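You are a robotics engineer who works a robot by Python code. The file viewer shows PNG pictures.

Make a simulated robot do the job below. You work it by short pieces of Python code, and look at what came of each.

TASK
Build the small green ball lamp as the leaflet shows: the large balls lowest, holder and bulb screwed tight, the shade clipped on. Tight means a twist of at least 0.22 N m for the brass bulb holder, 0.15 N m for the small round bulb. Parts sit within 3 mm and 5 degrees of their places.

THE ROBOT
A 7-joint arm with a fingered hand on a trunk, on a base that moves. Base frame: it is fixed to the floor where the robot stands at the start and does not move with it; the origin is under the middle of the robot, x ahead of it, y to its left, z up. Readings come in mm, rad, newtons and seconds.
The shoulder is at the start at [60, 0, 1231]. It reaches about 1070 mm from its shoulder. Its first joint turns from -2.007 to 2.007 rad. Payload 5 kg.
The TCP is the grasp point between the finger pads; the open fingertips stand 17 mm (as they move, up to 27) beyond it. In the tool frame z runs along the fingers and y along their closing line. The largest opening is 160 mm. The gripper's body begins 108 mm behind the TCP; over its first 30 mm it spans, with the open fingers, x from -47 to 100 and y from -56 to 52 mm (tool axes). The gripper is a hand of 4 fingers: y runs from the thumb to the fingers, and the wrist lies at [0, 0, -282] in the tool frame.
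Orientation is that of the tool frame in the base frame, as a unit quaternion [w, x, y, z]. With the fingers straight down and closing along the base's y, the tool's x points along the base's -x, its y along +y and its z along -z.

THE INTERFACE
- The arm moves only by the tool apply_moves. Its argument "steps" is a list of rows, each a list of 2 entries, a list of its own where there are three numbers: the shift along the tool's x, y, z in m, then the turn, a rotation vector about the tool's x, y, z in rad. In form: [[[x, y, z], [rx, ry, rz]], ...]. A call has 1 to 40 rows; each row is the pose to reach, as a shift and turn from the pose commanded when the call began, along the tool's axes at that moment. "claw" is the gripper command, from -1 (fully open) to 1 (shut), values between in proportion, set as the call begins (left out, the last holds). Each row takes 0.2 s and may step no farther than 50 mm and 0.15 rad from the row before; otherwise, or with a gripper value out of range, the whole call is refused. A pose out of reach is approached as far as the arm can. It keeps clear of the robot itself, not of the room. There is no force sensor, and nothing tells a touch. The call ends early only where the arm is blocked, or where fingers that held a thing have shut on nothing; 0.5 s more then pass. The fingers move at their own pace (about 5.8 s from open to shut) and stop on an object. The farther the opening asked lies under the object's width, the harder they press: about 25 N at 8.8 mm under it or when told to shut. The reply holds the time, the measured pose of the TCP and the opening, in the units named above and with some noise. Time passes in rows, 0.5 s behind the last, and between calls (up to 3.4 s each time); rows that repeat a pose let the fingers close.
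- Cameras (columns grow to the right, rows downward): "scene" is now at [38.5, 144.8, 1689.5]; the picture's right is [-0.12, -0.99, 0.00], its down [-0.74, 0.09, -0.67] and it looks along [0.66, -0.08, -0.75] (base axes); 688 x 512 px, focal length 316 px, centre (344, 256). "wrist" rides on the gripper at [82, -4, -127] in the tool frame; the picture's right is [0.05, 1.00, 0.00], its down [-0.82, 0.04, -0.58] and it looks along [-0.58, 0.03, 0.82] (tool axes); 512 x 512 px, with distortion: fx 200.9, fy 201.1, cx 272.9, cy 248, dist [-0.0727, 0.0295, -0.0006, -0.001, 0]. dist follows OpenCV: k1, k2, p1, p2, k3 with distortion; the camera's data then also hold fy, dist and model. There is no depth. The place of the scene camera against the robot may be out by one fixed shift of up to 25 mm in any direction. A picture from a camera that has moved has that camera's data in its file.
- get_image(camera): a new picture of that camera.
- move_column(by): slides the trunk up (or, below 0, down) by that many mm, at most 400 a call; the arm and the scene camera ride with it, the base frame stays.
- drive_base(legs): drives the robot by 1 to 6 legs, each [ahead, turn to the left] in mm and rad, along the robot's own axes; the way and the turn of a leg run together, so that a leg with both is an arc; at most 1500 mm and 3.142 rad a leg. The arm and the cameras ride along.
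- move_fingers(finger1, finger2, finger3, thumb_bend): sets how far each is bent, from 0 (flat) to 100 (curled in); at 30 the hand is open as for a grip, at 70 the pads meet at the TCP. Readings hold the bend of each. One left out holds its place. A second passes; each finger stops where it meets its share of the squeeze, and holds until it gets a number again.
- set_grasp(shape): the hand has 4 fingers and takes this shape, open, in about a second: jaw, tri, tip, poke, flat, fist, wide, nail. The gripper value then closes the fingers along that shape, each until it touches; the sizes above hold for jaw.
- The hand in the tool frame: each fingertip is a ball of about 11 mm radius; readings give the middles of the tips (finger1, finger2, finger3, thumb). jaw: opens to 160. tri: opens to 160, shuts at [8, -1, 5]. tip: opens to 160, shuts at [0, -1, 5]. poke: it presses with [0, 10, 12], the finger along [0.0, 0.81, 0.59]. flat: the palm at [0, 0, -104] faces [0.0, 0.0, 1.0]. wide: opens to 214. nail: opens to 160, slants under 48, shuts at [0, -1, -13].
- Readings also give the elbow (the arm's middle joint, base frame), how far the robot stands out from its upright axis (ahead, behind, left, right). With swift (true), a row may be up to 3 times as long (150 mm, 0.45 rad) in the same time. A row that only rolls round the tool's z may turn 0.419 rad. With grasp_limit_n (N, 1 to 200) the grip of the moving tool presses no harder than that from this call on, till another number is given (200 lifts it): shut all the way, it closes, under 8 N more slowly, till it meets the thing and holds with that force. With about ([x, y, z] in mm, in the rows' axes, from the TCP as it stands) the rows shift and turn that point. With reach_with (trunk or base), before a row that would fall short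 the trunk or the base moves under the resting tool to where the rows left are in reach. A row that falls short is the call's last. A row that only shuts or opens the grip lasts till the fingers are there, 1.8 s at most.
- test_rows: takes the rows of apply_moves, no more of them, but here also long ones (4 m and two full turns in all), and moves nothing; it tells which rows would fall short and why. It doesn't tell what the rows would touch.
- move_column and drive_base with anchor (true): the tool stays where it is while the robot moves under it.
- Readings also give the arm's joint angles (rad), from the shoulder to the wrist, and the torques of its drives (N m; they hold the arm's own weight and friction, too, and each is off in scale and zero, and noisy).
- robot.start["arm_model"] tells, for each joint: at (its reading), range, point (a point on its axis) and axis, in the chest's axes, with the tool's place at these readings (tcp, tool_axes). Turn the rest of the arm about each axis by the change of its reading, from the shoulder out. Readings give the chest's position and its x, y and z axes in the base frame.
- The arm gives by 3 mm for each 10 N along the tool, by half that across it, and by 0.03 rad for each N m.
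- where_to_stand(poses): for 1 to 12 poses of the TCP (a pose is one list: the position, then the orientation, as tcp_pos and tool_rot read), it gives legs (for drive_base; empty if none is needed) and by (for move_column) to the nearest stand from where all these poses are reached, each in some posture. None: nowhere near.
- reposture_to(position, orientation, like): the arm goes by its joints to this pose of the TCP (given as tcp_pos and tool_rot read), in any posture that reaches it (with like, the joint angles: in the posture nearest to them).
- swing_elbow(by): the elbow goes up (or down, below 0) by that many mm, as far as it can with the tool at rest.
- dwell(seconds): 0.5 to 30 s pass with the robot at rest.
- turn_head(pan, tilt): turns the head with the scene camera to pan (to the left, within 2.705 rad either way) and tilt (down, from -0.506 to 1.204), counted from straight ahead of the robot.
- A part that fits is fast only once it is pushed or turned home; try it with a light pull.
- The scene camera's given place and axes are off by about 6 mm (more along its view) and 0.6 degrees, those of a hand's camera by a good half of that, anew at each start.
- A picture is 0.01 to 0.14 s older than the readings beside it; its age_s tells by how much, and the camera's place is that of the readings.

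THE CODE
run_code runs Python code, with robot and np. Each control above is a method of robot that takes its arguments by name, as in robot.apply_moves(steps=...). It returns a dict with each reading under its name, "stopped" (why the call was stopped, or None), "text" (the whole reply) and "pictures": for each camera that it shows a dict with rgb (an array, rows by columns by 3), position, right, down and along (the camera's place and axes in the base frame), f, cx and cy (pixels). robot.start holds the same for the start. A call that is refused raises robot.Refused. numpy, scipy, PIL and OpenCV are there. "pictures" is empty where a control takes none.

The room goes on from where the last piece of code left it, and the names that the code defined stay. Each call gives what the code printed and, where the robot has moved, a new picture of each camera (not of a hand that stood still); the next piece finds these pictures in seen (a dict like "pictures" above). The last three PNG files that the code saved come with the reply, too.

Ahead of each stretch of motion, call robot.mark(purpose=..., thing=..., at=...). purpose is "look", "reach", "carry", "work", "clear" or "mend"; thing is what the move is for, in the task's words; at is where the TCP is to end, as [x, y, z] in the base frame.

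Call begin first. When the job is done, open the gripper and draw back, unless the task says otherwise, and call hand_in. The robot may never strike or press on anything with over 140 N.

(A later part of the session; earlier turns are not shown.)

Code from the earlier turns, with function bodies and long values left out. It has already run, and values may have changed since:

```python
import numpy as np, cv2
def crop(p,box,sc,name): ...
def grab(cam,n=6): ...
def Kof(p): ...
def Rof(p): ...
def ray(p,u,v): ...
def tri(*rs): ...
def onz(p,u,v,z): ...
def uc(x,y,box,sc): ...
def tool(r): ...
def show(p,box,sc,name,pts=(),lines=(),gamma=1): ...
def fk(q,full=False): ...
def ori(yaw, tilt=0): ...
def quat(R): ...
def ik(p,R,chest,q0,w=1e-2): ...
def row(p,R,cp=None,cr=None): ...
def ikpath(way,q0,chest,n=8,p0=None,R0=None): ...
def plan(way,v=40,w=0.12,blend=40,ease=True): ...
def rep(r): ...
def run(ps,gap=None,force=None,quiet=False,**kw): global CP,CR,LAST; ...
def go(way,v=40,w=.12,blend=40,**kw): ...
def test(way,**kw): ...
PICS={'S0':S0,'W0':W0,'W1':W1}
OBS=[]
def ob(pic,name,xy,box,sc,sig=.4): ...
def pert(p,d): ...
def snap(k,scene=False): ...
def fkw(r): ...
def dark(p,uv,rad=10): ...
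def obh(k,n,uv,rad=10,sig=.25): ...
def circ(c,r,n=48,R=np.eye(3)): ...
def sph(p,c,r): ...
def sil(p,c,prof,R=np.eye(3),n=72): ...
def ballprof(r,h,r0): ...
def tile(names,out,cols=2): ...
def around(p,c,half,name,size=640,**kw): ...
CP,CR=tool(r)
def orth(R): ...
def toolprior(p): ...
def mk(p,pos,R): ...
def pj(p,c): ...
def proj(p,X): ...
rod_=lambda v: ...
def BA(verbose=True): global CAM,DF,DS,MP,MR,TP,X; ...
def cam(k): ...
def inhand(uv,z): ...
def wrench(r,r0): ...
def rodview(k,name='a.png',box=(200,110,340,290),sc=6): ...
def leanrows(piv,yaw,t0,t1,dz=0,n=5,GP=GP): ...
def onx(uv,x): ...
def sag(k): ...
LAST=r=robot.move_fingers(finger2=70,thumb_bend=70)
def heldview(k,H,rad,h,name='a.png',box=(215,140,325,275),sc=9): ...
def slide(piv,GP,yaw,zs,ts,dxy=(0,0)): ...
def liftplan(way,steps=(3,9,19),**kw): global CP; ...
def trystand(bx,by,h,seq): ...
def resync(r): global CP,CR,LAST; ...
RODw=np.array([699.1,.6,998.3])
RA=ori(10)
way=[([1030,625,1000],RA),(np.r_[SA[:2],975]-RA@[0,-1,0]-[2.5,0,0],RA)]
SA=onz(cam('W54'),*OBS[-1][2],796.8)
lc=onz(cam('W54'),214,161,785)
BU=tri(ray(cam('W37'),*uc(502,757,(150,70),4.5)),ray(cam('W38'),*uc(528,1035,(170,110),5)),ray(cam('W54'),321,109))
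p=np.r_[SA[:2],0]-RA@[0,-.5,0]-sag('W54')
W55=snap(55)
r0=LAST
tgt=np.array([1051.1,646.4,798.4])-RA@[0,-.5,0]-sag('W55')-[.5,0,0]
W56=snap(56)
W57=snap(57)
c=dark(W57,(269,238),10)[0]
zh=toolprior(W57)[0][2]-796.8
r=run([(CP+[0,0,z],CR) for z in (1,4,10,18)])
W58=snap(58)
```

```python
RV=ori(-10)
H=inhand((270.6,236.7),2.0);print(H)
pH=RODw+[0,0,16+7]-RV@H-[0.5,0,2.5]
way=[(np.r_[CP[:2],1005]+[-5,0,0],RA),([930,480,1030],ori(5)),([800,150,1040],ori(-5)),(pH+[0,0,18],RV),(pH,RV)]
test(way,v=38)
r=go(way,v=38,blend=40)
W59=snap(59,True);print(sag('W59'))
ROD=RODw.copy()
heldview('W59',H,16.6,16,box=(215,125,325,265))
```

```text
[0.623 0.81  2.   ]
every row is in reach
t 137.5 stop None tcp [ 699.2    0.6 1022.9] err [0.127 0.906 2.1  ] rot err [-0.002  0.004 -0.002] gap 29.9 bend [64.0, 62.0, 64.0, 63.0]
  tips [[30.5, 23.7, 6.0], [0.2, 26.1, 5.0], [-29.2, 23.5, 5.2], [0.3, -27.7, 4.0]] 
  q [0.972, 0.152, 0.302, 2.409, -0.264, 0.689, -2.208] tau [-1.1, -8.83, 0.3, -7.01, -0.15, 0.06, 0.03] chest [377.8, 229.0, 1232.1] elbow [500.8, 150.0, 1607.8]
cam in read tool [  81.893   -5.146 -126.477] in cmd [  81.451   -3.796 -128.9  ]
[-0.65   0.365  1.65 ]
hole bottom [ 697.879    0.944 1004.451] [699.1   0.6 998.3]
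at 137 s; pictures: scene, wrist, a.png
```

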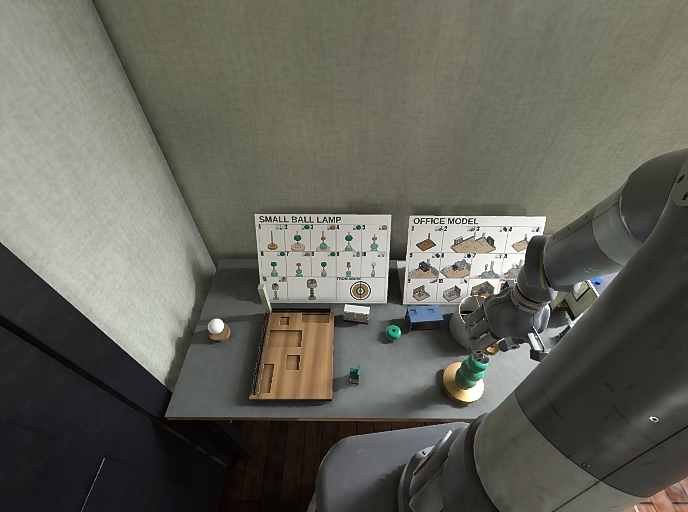

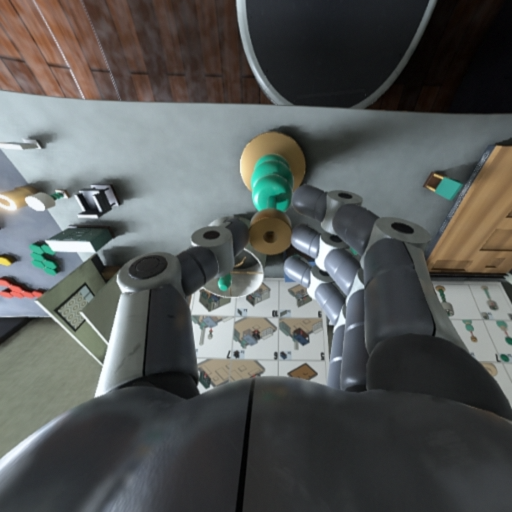

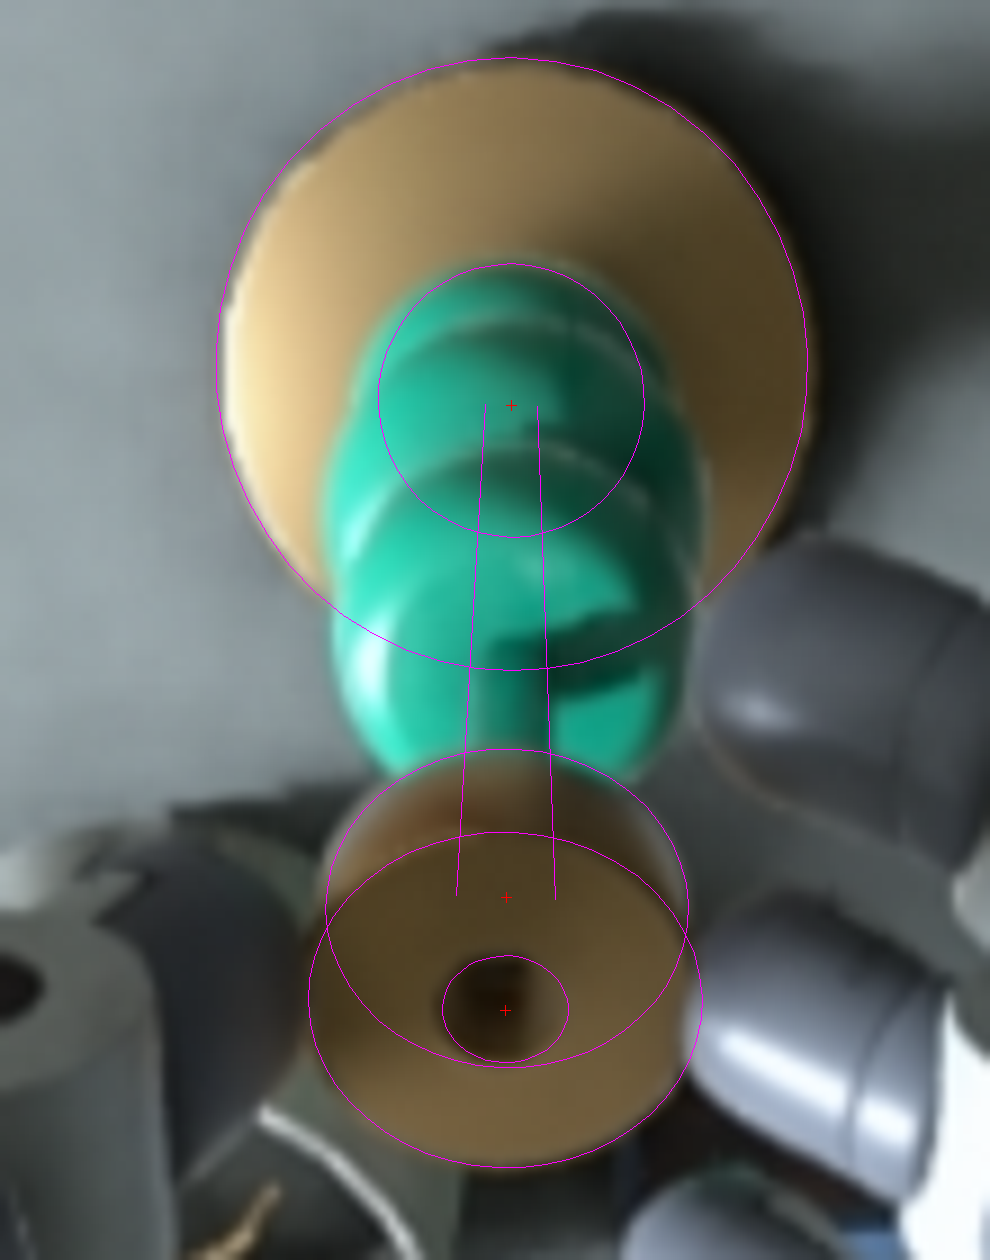

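```python
r0=LAST
r=run([(CP+[1.2,.7,-z],CR) for z in (2,5,7.5,10,12)])
W60=snap(60);F=wrench(r,r0);print(F,sag('W60'));heldview('W60',H,16.6,16,box=(215,125,325,265))
assert np.linalg.norm(F)<2.6
zt=940.6+18.2+1.2-sag('W60')[2]
r=go([(np.r_[CP[:2],zt],CR)],v=14)
W61=snap(61);print(wrench(r,r0),sag('W61'));heldview('W61',H,16.6,16,'b.png',box=(200,120,340,320),sc=6)
```

```text
t 138.9 stop None tcp [ 700.1   -0.7 1012.4] err [-0.173 -1.094  3.6  ] rot err [-0.004  0.004 -0.002] gap 29.9 bend [64.0, 62.0, 64.0, 63.0]
  tips [[30.5, 23.7, 6.0], [0.2, 26.1, 5.0], [-29.2, 23.5, 5.2], [0.3, -27.7, 4.0]] 
  q [0.96, 0.182, 0.298, 2.409, -0.276, 0.653, -2.173] tau [-0.86, -9.12, 0.17, -7.12, -0.16, 0.05, 0.02] chest [378.0, 228.9, 1232.0] elbow [505.0, 143.4, 1606.3]
cam in read tool [  81.693   -4.154 -127.987] in cmd [  81.214   -4.566 -131.9  ]
[ 0.146  0.159 -0.627] [ 0.006 -0.909  3.73 ]
hole bottom [699.735   0.338 994.529] [699.1   0.6 998.3]
t 140.2 stop None tcp [700.9  -0.7 960.7] err [ 0.627 -1.094  4.43 ] rot err [-0.002  0.004 -0.002] gap 29.5 bend [64.0, 62.0, 64.0, 63.0]
  tips [[30.5, 23.7, 6.0], [0.2, 26.1, 5.0], [-29.2, 23.5, 5.2], [0.3, -27.7, 4.0]] 
  q [0.955, 0.326, 0.295, 2.423, -0.367, 0.483, -2.004] tau [-0.89, -10.71, 0.76, -5.64, -0.16, -0.06, 0.06] chest [378.8, 229.5, 1231.7] elbow [536.7, 102.1, 1585.9]
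cam in read tool [  81.927   -4.949 -126.178] in cmd [  80.646   -5.482 -130.93 ]
[ 0.235 -0.417 -1.152] [ 0.676 -1.352  3.964]
hole bottom [700.404  -0.099 942.234] [699.1   0.6 998.3]
at 140 s; pictures: scene, wrist, a.png, b.png
```

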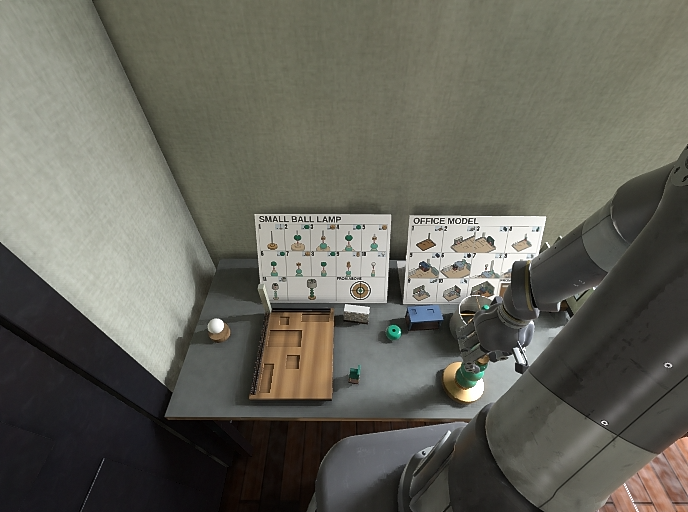

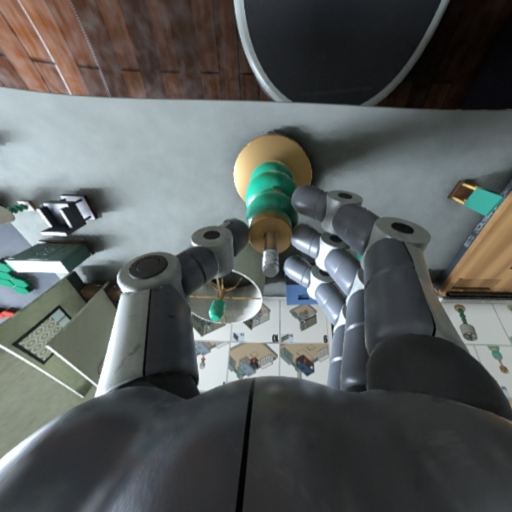

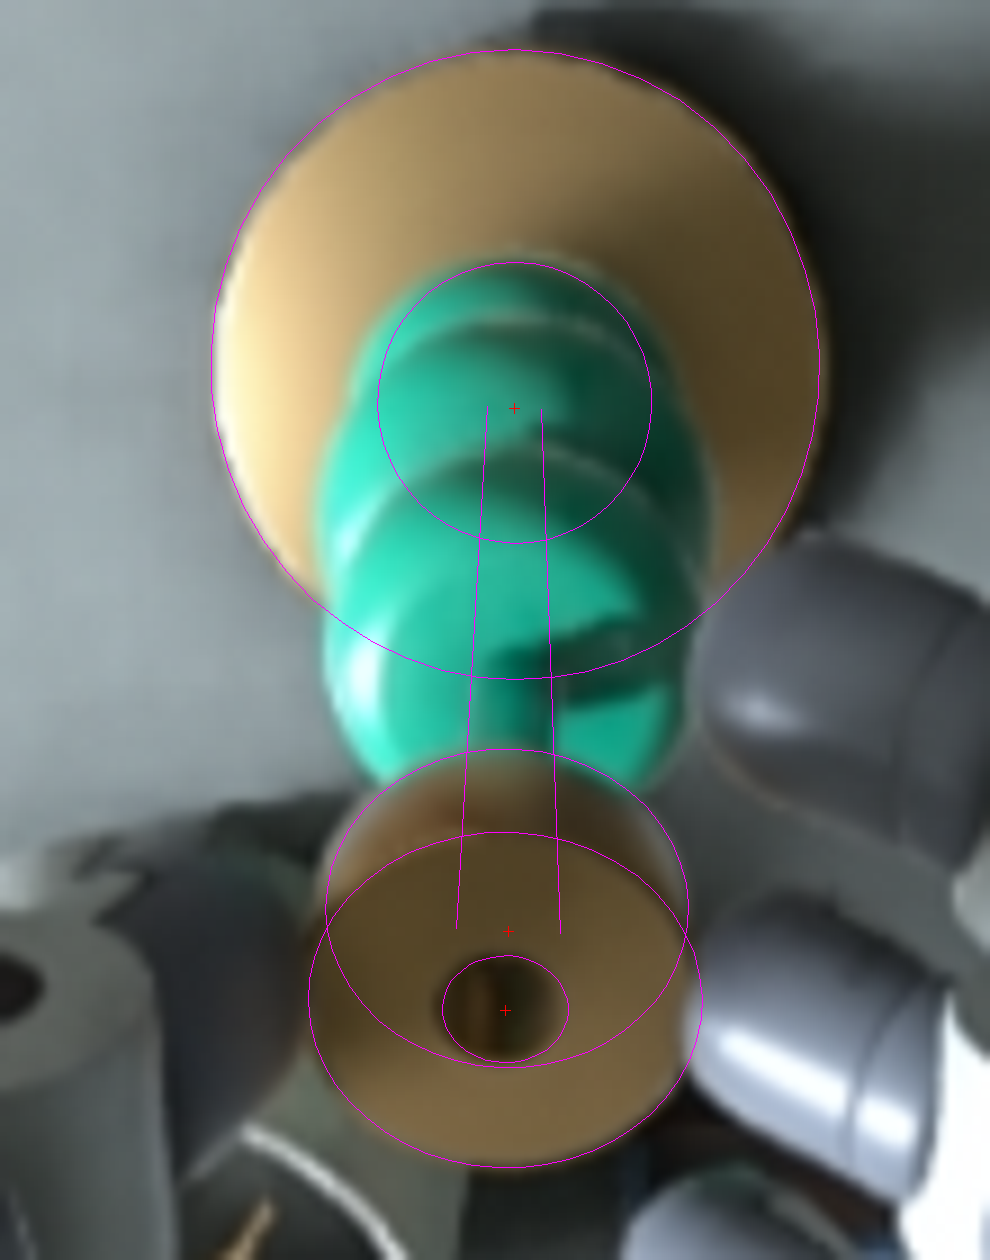

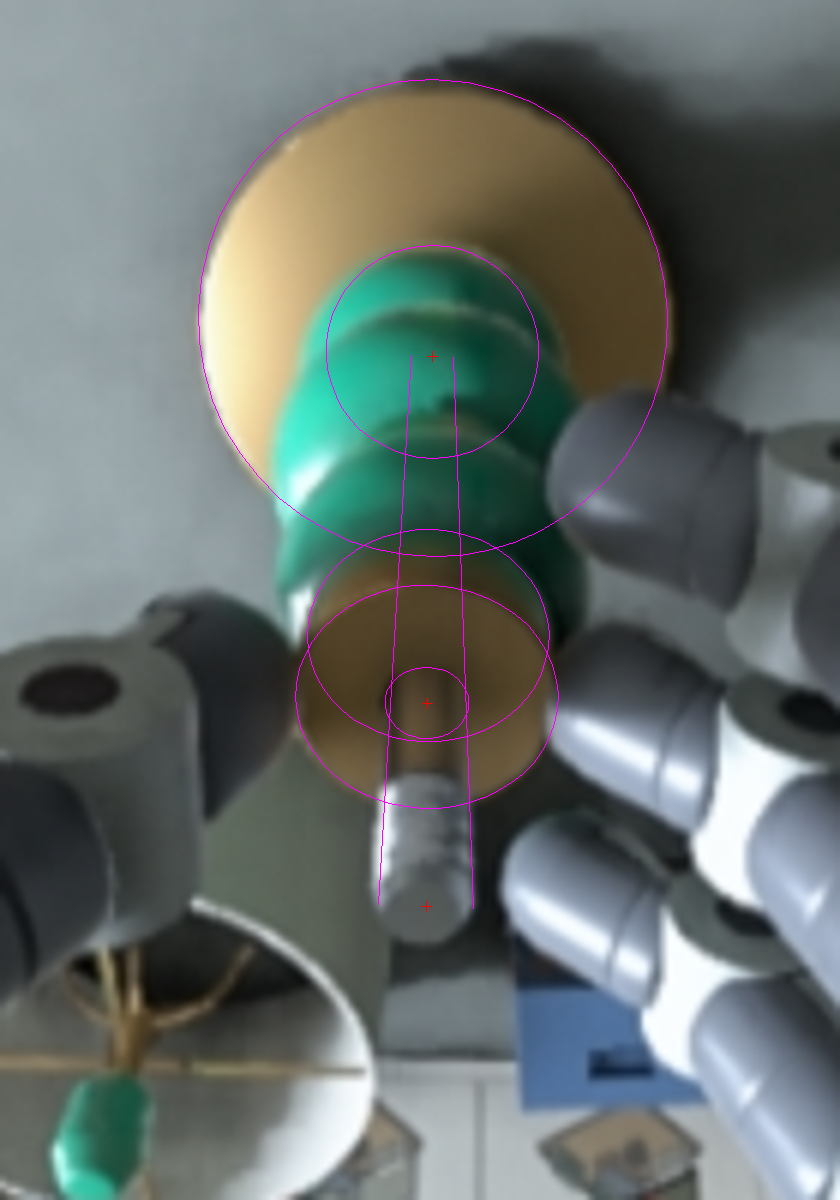

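```python
ob('W61','rodtip',(424,909),(200,120),6,.4)
c=cam('S59');B2=onz(c,*dark(PICS['S59'],(393.5,330.5),3)[0],808.6);print(B2)
RS=ori(-35)
for uv,z in [((406,327),784),((409,320.5),828),((408.5,307),828),((368,325),784),((369,317),830),((387,303),785)]:
    P_=onz(c,*uv,z);print(P_,RS.T@(P_-B2))
robot.mark(purpose='clear',thing='third brass spacer',at=[699.,0.,1030.])
r=run([(CP+[0,0,-1],CR)],gap=64,force=10,quiet=True)
r=run([(CP,CR)]) if r['finger_gap']<42 else r
robot.mark(purpose='reach',thing='second small ball',at=[875.,151.,799.])
way=[(np.r_[CP[:2],1036],CR),([800,85,1020],ori(-25)),(np.r_[B2[:2],930]+[-6,-4,0],RS),(np.r_[B2[:2],856]-RS@[0,-1,0]-[1.5,0,3],RS)]
r=go(way,v=32,blend=22)
W62=snap(62)
obh('W62','S2',proj(cam('W62'),B2)[0],10)
B2=onz(cam('W62'),*OBS[-1][2],B2[2]);print(B2,sag('W62'))
c=cam('W62');around(c,B2,50,'a.png',size=700,lines=[sil(c,B2-[0,0,14],ballprof(24,28,11))])
```

```text
[875.474 151.787 808.6  ]
[892.477 102.715 784.   ] [-42.075 -30.445  24.6  ]
[890.102 100.554 828.   ] [-41.368 -33.578 -19.4  ]
[937.596  88.27  828.   ] [-87.319 -16.399 -19.4  ]
[917.481 221.374 784.   ] [ 5.504 81.096 24.6  ]
[919.336 220.556 830.   ] [  3.515  81.49  -21.4  ]
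[989.281 141.414 785.   ] [-99.174  56.78   23.6  ]
t 141.6 stop None tcp [700.8  -0.9 958.3] err [ 0.527 -1.294  3.03 ] rot err [-0.004  0.004 -0.002] gap 62.5 bend [54.0, 54.0, 54.0, 54.0]
  tips [[30.3, 42.0, 7.2], [0.3, 42.0, 7.0], [-30.4, 42.4, 6.4], [0.1, -44.7, 4.4]] 
  q [0.953, 0.33, 0.293, 2.424, -0.368, 0.48, -2.0] tau [-0.69, -10.3, 1.16, -5.02, -0.11, 0.21, 0.0] chest [378.9, 229.4, 1231.7] elbow [535.4, 98.0, 1585.8]
t 145.1 stop None tcp [874.4 151.  856.8] err [-0.148 -1.607  3.8  ] rot err [0.001 0.002 0.002] gap 62.7 bend [54.0, 54.0, 54.0, 54.0]
  tips [[30.3, 42.0, 7.2], [0.3, 42.0, 7.0], [-30.4, 42.4, 6.4], [0.1, -44.7, 4.4]] 
  q [0.314, 0.719, 0.195, 2.115, -0.492, 0.394, -0.89] tau [-1.1, -15.89, 1.74, -4.13, -0.07, 0.04, 0.05] chest [378.9, 229.5, 1231.8] elbow [705.7, 133.9, 1498.1]
cam in read tool [  82.116   -4.904 -127.541] in cmd [  81.065   -6.352 -131.5  ]
W62 S2 [273.037 212.135] [10.098 10.927]
[876.659 152.515 808.6  ] [-0.156 -1.787  4.23 ]
at 145 s; pictures: scene, wrist, a.png
```

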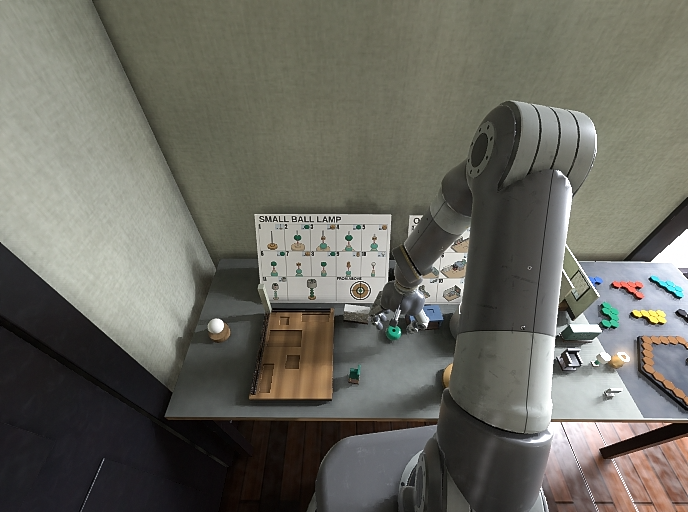

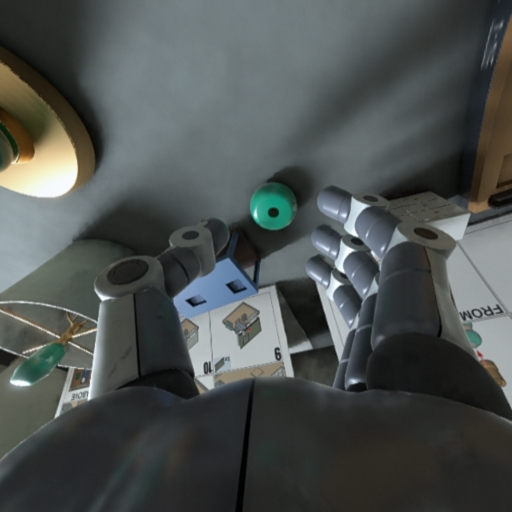

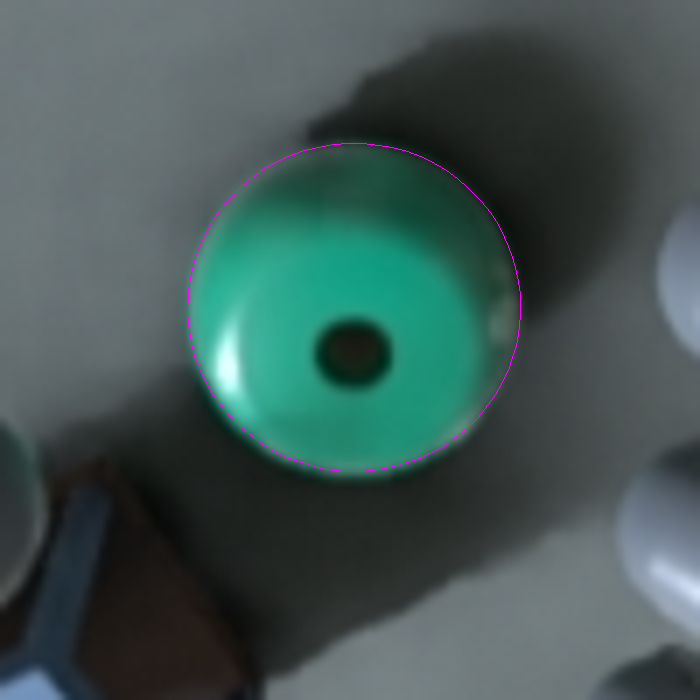

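```python
for uv in [(388,201),(431,192)]: print(RS.T@(onz(cam('W62'),*uv,784)-B2))
r0=LAST
tgt=np.r_[B2[:2],798.9]-RS@[0,-.5,0]-sag('W62')
r=go([(tgt,RS)],v=14,gap=58)
W63=snap(63);print(wrench(r,r0))
c=dark(W63,(269,246),11)[0];zh=toolprior(W63)[0][2]-B2[2];print(c,inhand(c,zh))
assert abs(inhand(c,zh)[0])<2.2 and zh<-8.5
r=run([(CP,CR)],gap=0,force=8)
W64=snap(64);print(wrench(r,r0))
c=dark(W64,(269,246),11)[0];zh=toolprior(W64)[0][2]-B2[2];print(c,inhand(c,zh))
robot.mark(purpose='carry',thing='second small ball',at=[699.,0.,976.])
r=run([(CP+[0,0,z],CR) for z in (1,4,10,18)])
W65=snap(65);c=dark(W65,(269,246),11)[0];print(c,inhand(c,zh))
show(W65,(190,170,360,290),7,'b.png',gamma=.7)
```

```text
[  8.872 123.032  24.6  ]
[ 21.803 165.96   24.6  ]
t 146.5 stop None tcp [877.7 155.3 798.9] err [0.599 0.588 4.23 ] rot err [0.    0.    0.002] gap 58.0 bend [56.0, 56.0, 55.0, 55.0]
  tips [[30.3, 38.9, 5.4], [-0.1, 39.3, 6.0], [-29.7, 40.2, 6.6], [-0.1, -41.8, 4.3]] 
  q [0.253, 0.864, 0.133, 2.058, -0.496, 0.283, -0.82] tau [-0.27, -15.63, 1.95, -3.36, -0.07, -0.04, 0.0] chest [378.8, 229.6, 1231.8] elbow [748.7, 142.6, 1452.6]
cam in read tool [  79.769   -5.92  -126.9  ] in cmd [  79.606   -5.216 -131.13 ]
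[0.129 0.05  1.177]
[266.375 245.989] [ 0.025 -2.054 -9.715]
t 149.4 stop None tcp [878.2 154.7 797.9] err [ 1.099 -0.012  3.23 ] rot err [0.    0.    0.002] gap 30.5 bend [70.0, 60.0, 71.0, 58.0]
  tips [[30.1, 10.0, 5.6], [0.3, 30.1, 6.2], [-30.3, 8.6, 6.0], [-0.3, -34.5, 3.1]] 
  q [0.251, 0.864, 0.131, 2.059, -0.494, 0.278, -0.817] tau [-0.89, -16.22, 1.15, -2.36, -0.11, 0.23, 0.07] chest [378.9, 229.5, 1231.7] elbow [747.0, 141.0, 1454.1]
cam in read tool [  81.938   -4.385 -127.5  ] in cmd [  81.024   -3.889 -130.73 ]
[ 1.517  0.192 -0.723]
[267.972 246.64 ] [ -0.123  -0.898 -10.229]
t 150.6 stop None tcp [878.5 154.6 815.1] err [ 1.399 -0.112  2.43 ] rot err [ 0.001 -0.003  0.003] gap 30.7 bend [70.0, 60.0, 71.0, 58.0]
  tips [[30.1, 10.0, 5.6], [0.3, 30.1, 6.2], [-30.3, 8.6, 6.0], [-0.3, -34.5, 3.1]] 
  q [0.267, 0.822, 0.15, 2.073, -0.497, 0.314, -0.836] tau [-0.14, -16.33, 2.38, -3.74, -0.15, 0.19, -0.04] chest [378.8, 229.6, 1231.7] elbow [734.7, 140.5, 1465.6]
cam in read tool [  80.601   -4.552 -127.418] in cmd [  79.541   -4.437 -129.73 ]
[267.884 246.517] [ -0.019  -0.965 -10.229]
at 151 s; pictures: scene, wrist, b.png
```

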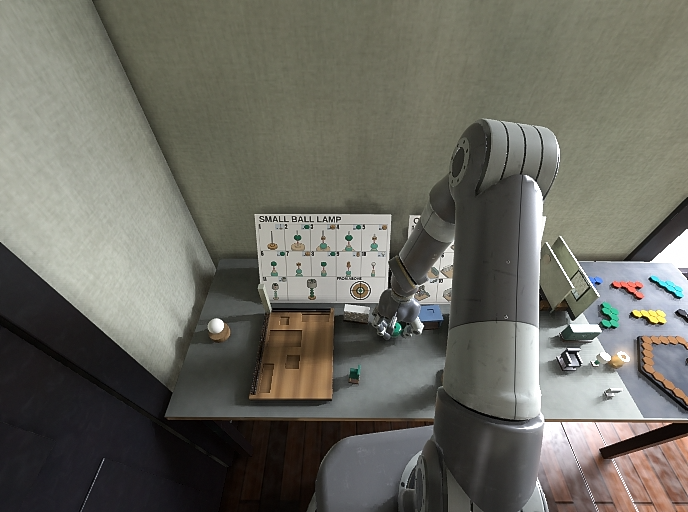

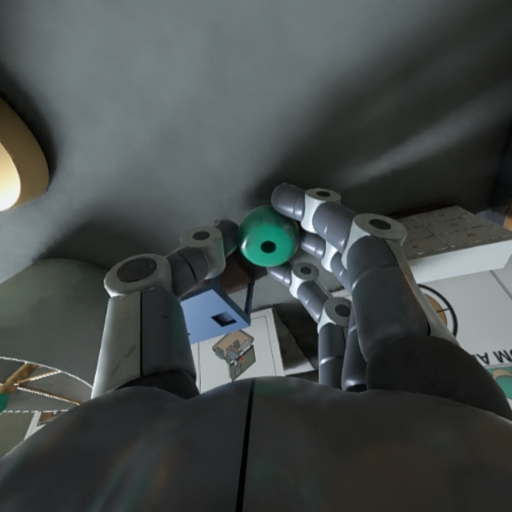

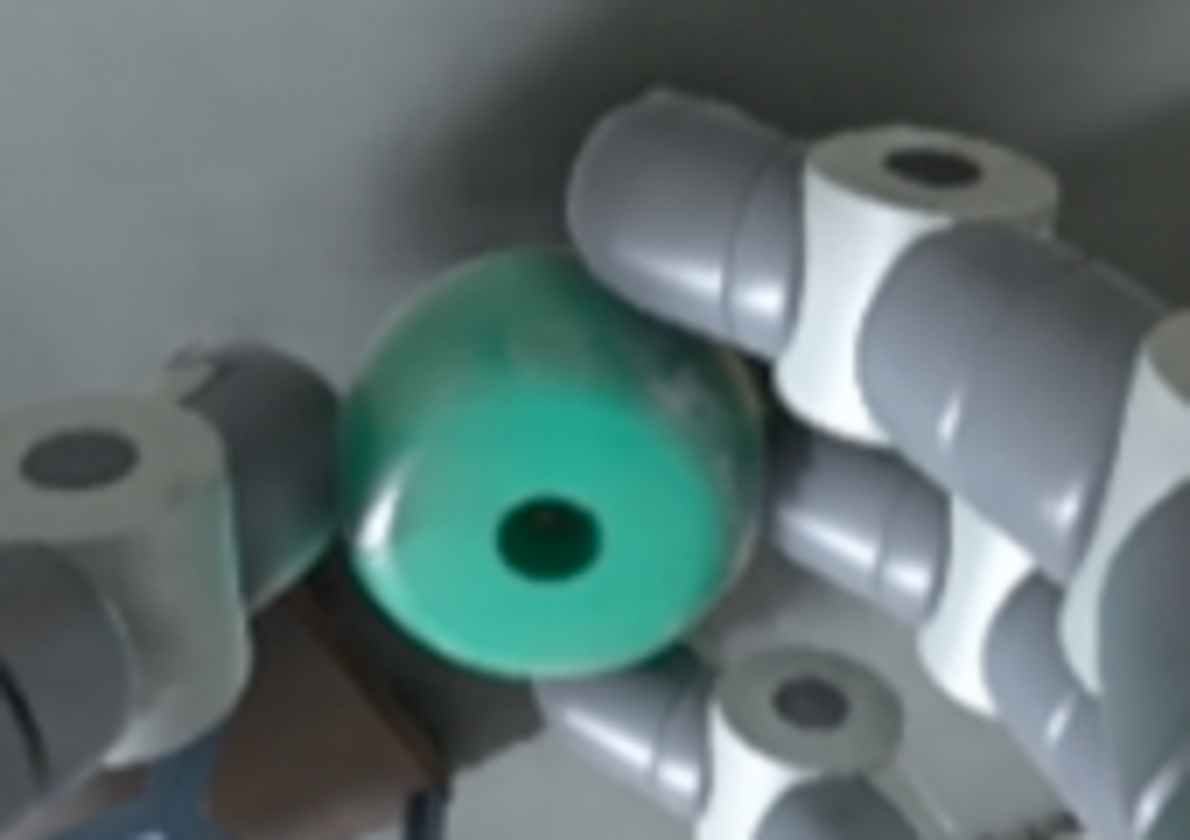

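```python
H=inhand(c,-10.2);ROD=np.array([699.4,.4,998.3])
RV=ori(-20)
pH=ROD+[0,0,28+6]-RV@H-[0,-.4,3]
r=go([(CP+[-6,0,70],RS),([790,85,1034],ori(-27)),(pH+[0,0,16],RV),(pH,RV)],v=32,blend=45)
W66=snap(66);print(dark(W66,(269,246),11)[0],sag('W66'))
heldview('W66',H,11,28,box=(215,125,325,275))
```

```text
t 153.9 stop None tcp [ 702.2    2.1 1019.4] err [2.507 0.38  0.3  ] rot err [-0.    -0.002 -0.003] gap 30.2 bend [70.0, 60.0, 71.0, 58.0]
  tips [[30.1, 10.0, 5.6], [0.3, 30.1, 6.2], [-30.3, 8.6, 6.0], [-0.3, -34.5, 3.1]] 
  q [0.998, 0.159, 0.339, 2.41, -0.269, 0.677, -2.014] tau [-1.02, -8.94, 0.65, -7.21, -0.17, 0.23, 0.04] chest [378.9, 229.5, 1231.7] elbow [498.9, 149.3, 1607.4]
cam in read tool [  81.839   -4.404 -128.063] in cmd [  79.877   -3.021 -128.2  ]
[268.048 246.145] [2.259 0.495 0.664]
hole bottom [ 701.672    1.281 1001.965] [699.4   0.4 998.3]
at 154 s; pictures: scene, wrist, a.png
```

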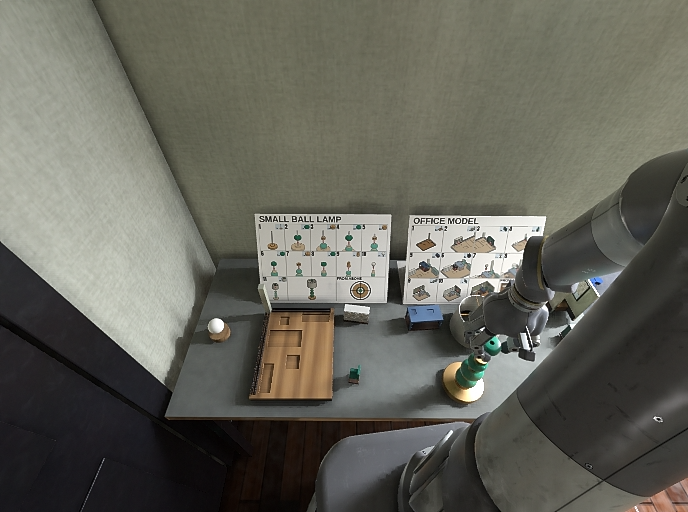

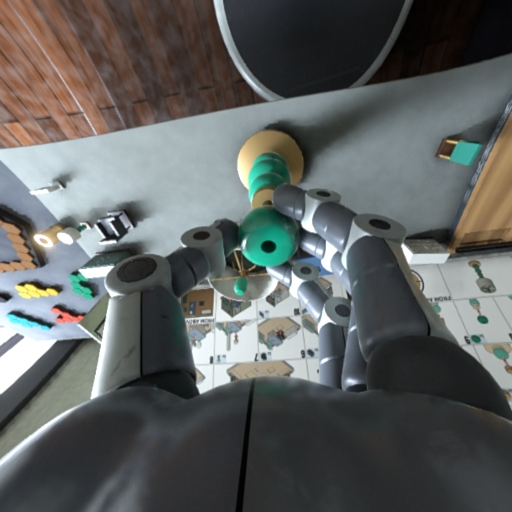

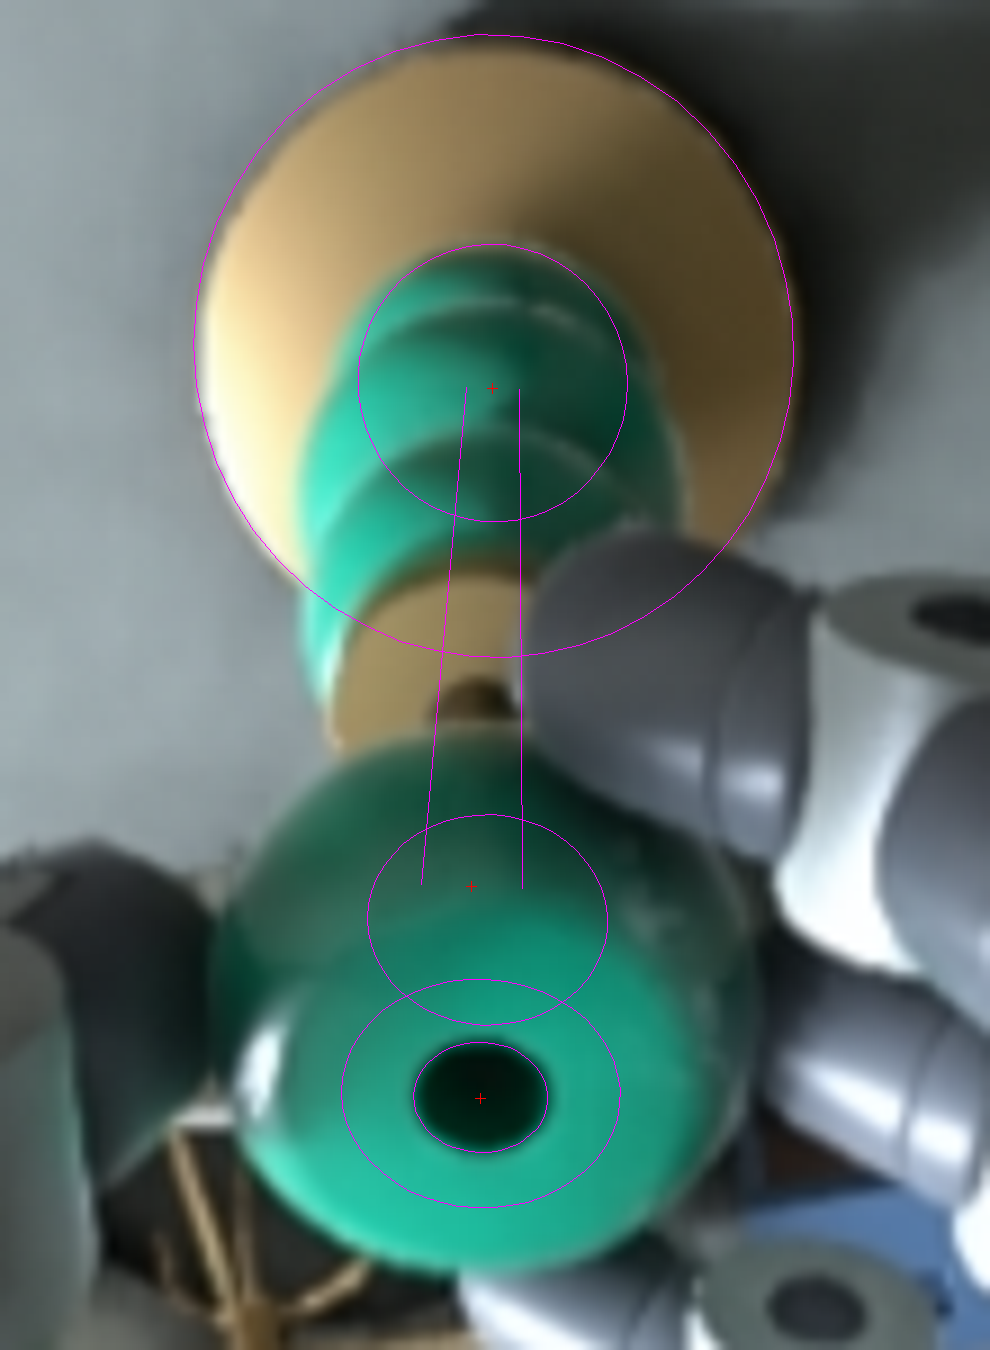

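```python
r0=LAST
r=run([(CP+[-1.7,-.7,-z],CR) for z in (1,3,5.5,8,10.5)])
W67=snap(67);F=wrench(r,r0);print(F,sag('W67'));heldview('W67',H,11,28,box=(215,125,325,275))
assert np.linalg.norm(F)<2.6
zt=956.6+17.8+1.-sag('W67')[2]-.5
r=go([(np.r_[CP[:2],zt],CR)],v=12)
W68=snap(68);print(wrench(r,r0),sag('W68'));heldview('W68',H,11,28,'b.png',box=(200,120,340,320),sc=6)
```

```text
t 155.3 stop None tcp [ 698.9    0.4 1012.4] err [ 0.907 -0.62   3.8  ] rot err [-0.001 -0.004 -0.003] gap 29.6 bend [70.0, 60.0, 71.0, 58.0]
  tips [[30.1, 10.0, 5.6], [0.3, 30.1, 6.2], [-30.3, 8.6, 6.0], [-0.2, -34.1, 2.8]] 
  q [1.0, 0.175, 0.332, 2.417, -0.271, 0.648, -2.005] tau [-0.28, -7.41, -0.68, -5.11, -0.29, 0.27, 0.04] chest [378.9, 229.7, 1231.8] elbow [502.9, 145.9, 1608.1]
cam in read tool [  80.751   -4.905 -127.422] in cmd [  80.201   -5.055 -130.9  ]
[1.344 0.812 6.313] [ 1.385 -0.83   4.025]
hole bottom [699.149  -0.759 994.825] [699.4   0.4 998.3]
Traceback (most recent call last):
  File "code70", line 5, in <module>
    assert np.linalg.norm(F)<2.6
           ^^^^^^^^^^^^^^^^^^^^^
AssertionError
at 155 s; pictures: scene, wrist, a.png
```

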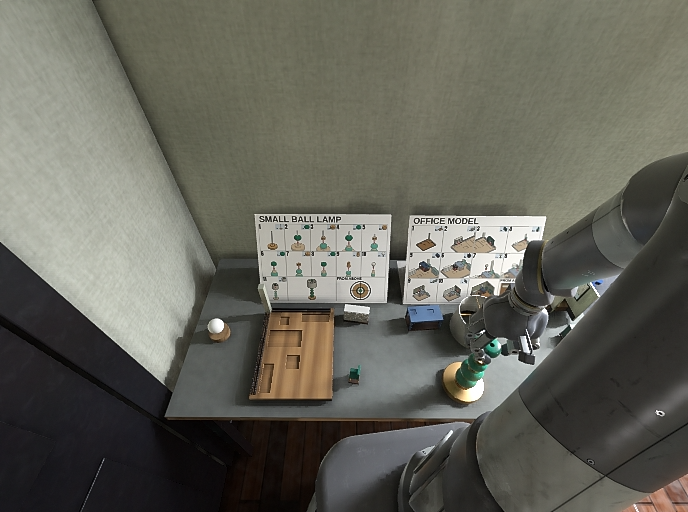

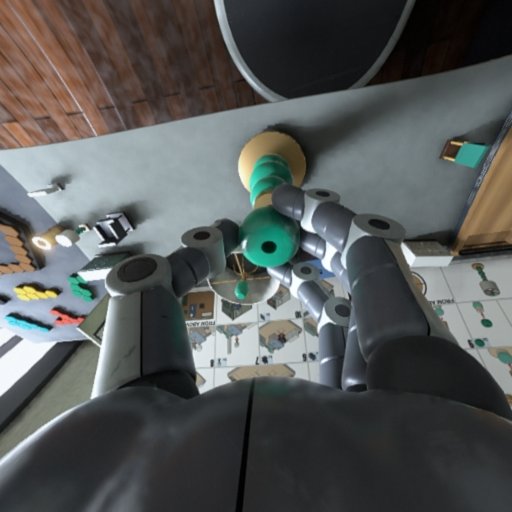

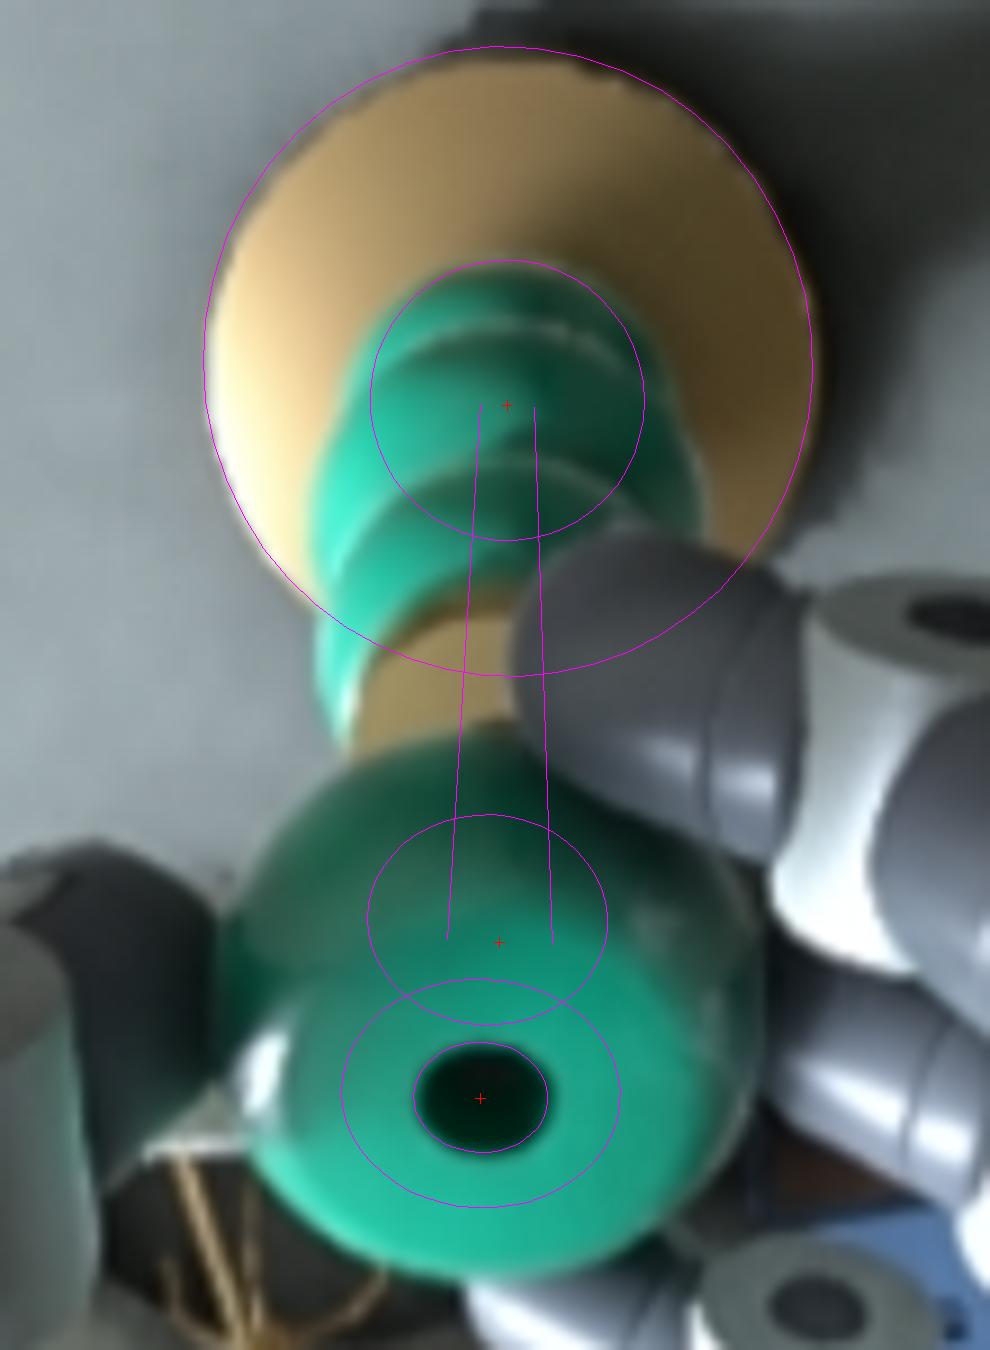

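```python
r=run([(CP+[.9,1.0,.5],CR),(CP+[.9,1.0,-1],CR),(CP+[.9,1.0,-3],CR)])
W68=snap(68);F=wrench(r,r0);print(F,sag('W68'))
assert np.linalg.norm(F)<3
zt=956.6+17.8+1.-3
r=go([(np.r_[CP[:2],zt],CR)],v=12)
W69=snap(69);print(wrench(r,r0),sag('W69'));heldview('W69',H,11,28,'b.png',box=(200,120,340,320),sc=6)
```

```text
t 156.4 stop None tcp [ 700.2    1.2 1006.1] err [ 1.307 -0.82   0.5  ] rot err [-0.    -0.002 -0.003] gap 29.8 bend [70.0, 60.0, 71.0, 58.0]
  tips [[29.1, 9.0, 5.7], [0.3, 30.1, 6.2], [-30.3, 8.6, 6.0], [-0.2, -34.1, 2.8]] 
  q [0.995, 0.187, 0.328, 2.419, -0.276, 0.632, -1.99] tau [-0.43, -8.44, -0.16, -6.13, -0.32, 0.54, 0.05] chest [379.2, 229.4, 1231.7] elbow [508.8, 144.4, 1605.3]
cam in read tool [  83.544   -5.563 -128.467] in cmd [  82.302   -5.713 -128.8  ]
[1.967 0.169 1.073] [ 0.573 -1.252  1.599]
t 157.6 stop None tcp [699.8   0.8 974.7] err [ 0.907 -1.22   2.3  ] rot err [ 0.     0.    -0.003] gap 29.8 bend [70.0, 60.0, 71.0, 58.0]
  tips [[29.1, 9.0, 5.7], [0.3, 30.1, 6.2], [-30.3, 8.6, 6.0], [-0.2, -34.1, 2.8]] 
  q [0.958, 0.279, 0.295, 2.428, -0.316, 0.525, -1.897] tau [-0.28, -10.23, 0.53, -5.34, -0.17, 0.08, 0.03] chest [379.1, 229.3, 1231.7] elbow [524.3, 112.5, 1591.1]
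cam in read tool [  81.421   -5.695 -126.9  ] in cmd [  80.166   -6.319 -129.2  ]
[0.598 0.161 1.544] [ 1.023 -1.553  2.292]
hole bottom [699.623  -0.451 956.892] [699.4   0.4 998.3]
at 158 s; pictures: scene, wrist, b.png
```

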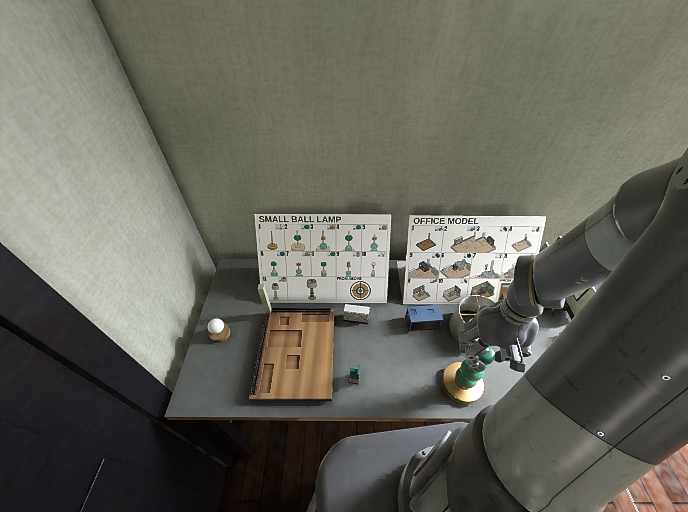

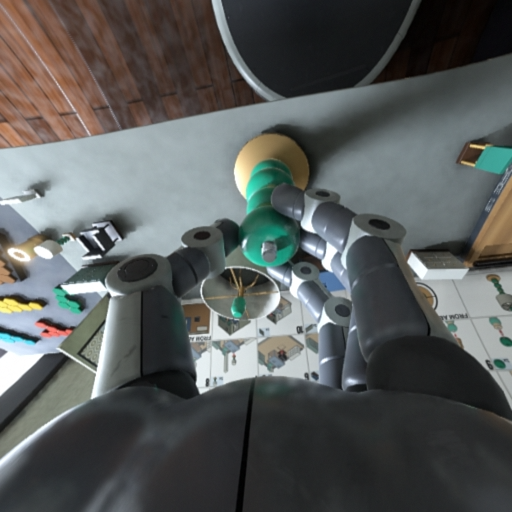

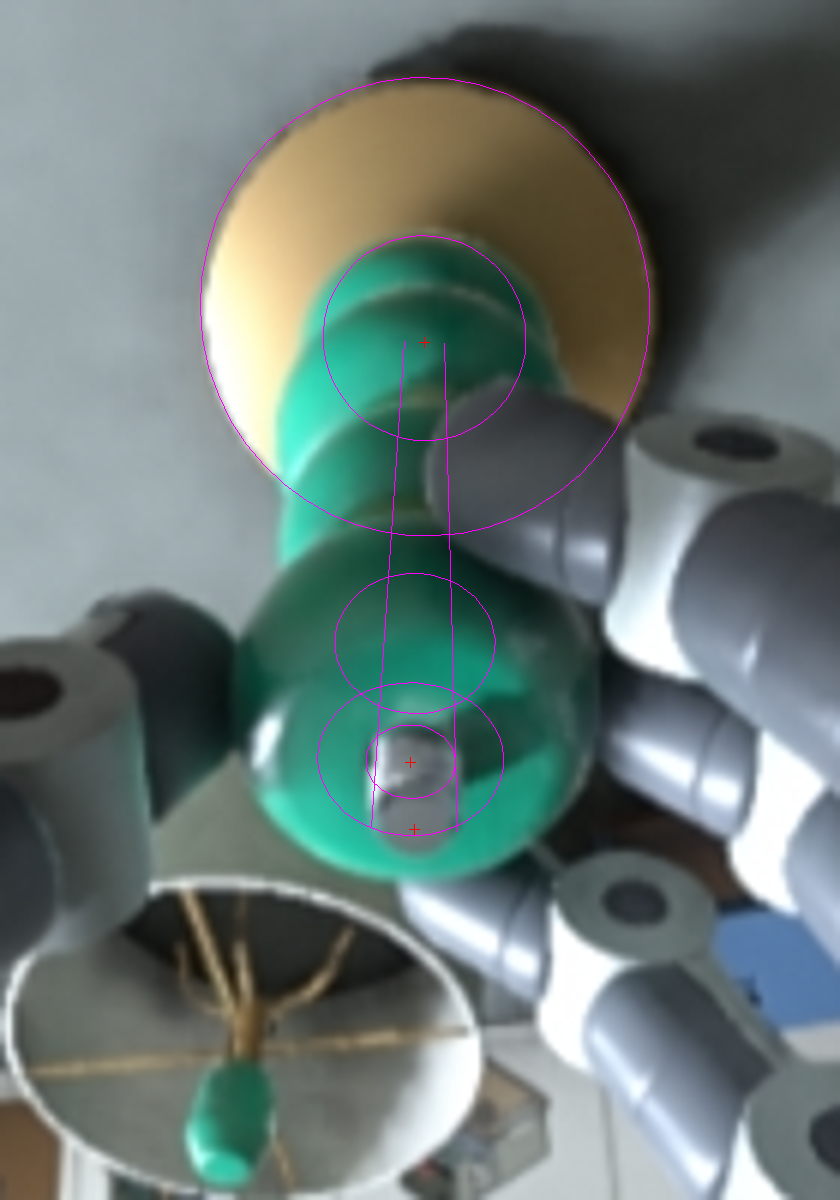

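```python
robot.mark(purpose='clear',thing='second small ball',at=[699.,0.,1030.])
r=run([(CP,CR)],gap=58,force=10)
W70=snap(70)
HO=tri(ray(cam('W66'),43,240),ray(cam('W69'),17,254),*[ray(cam(o[0]),*o[2]) for o in OBS if o[1]=='holder']);print(HO);HO=HO[0]
RH=ori(-128)
robot.mark(purpose='reach',thing='brass bulb holder',at=[689.,-470.,818.])
way=[(np.r_[CP[:2],1036],CR),([700,-200,1010],ori(-70)),(np.r_[HO[:2],905]+[0,8,0],RH)]
test(way+[(np.r_[HO[:2],805],RH)],v=38,w=.14)
r=go(way,v=38,w=.14,blend=22,gap=48)
W71=snap(71,True)
show(W71,(150,70,410,300),4.5,'a.png',gamma=.9)
around(cam('W70'),HO-[0,0,20],30,'b.png',size=700)
```

```text
t 159.1 stop None tcp [700.3   1.6 975.1] err [ 1.407 -0.42   2.7  ] rot err [-0.    -0.002 -0.003] gap 59.3 bend [55.0, 56.0, 55.0, 55.0]
  tips [[30.0, 39.7, 5.7], [-0.2, 39.5, 5.7], [-30.1, 40.9, 6.6], [0.0, -42.8, 3.6]] 
  q [0.958, 0.278, 0.295, 2.428, -0.316, 0.525, -1.899] tau [-0.61, -9.46, 0.7, -5.66, -0.13, 0.15, 0.01] chest [378.9, 229.4, 1231.7] elbow [524.3, 112.5, 1591.1]
cam in read tool [  81.587   -6.548 -127.163] in cmd [  80.388   -6.294 -129.7  ]
(array([ 688.099, -469.663,  826.861]), [0.9, 1.2, 0.3, 0.4])
every row is in reach
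t 163.0 stop None tcp [ 687.1 -463.4  908.6] err [-0.999 -1.737  3.6  ] rot err [ 0.003  0.004 -0.004] gap 47.7 bend [58.0, 58.0, 58.0, 58.0]
  tips [[29.7, 34.0, 6.1], [-0.1, 35.1, 7.3], [-30.6, 34.2, 5.4], [-0.5, -36.5, 3.9]] 
  q [1.121, 1.175, -0.155, 0.904, -0.19, 1.264, -0.977] tau [-0.32, -23.44, -2.85, -10.16, -0.04, 0.1, 0.02] chest [378.7, 229.2, 1231.4] elbow [584.4, -115.4, 1343.1]
cam in read tool [  82.633   -3.254 -127.991] in cmd [  80.665   -2.108 -131.6  ]
at 163 s; pictures: scene, wrist, a.png, b.png
```

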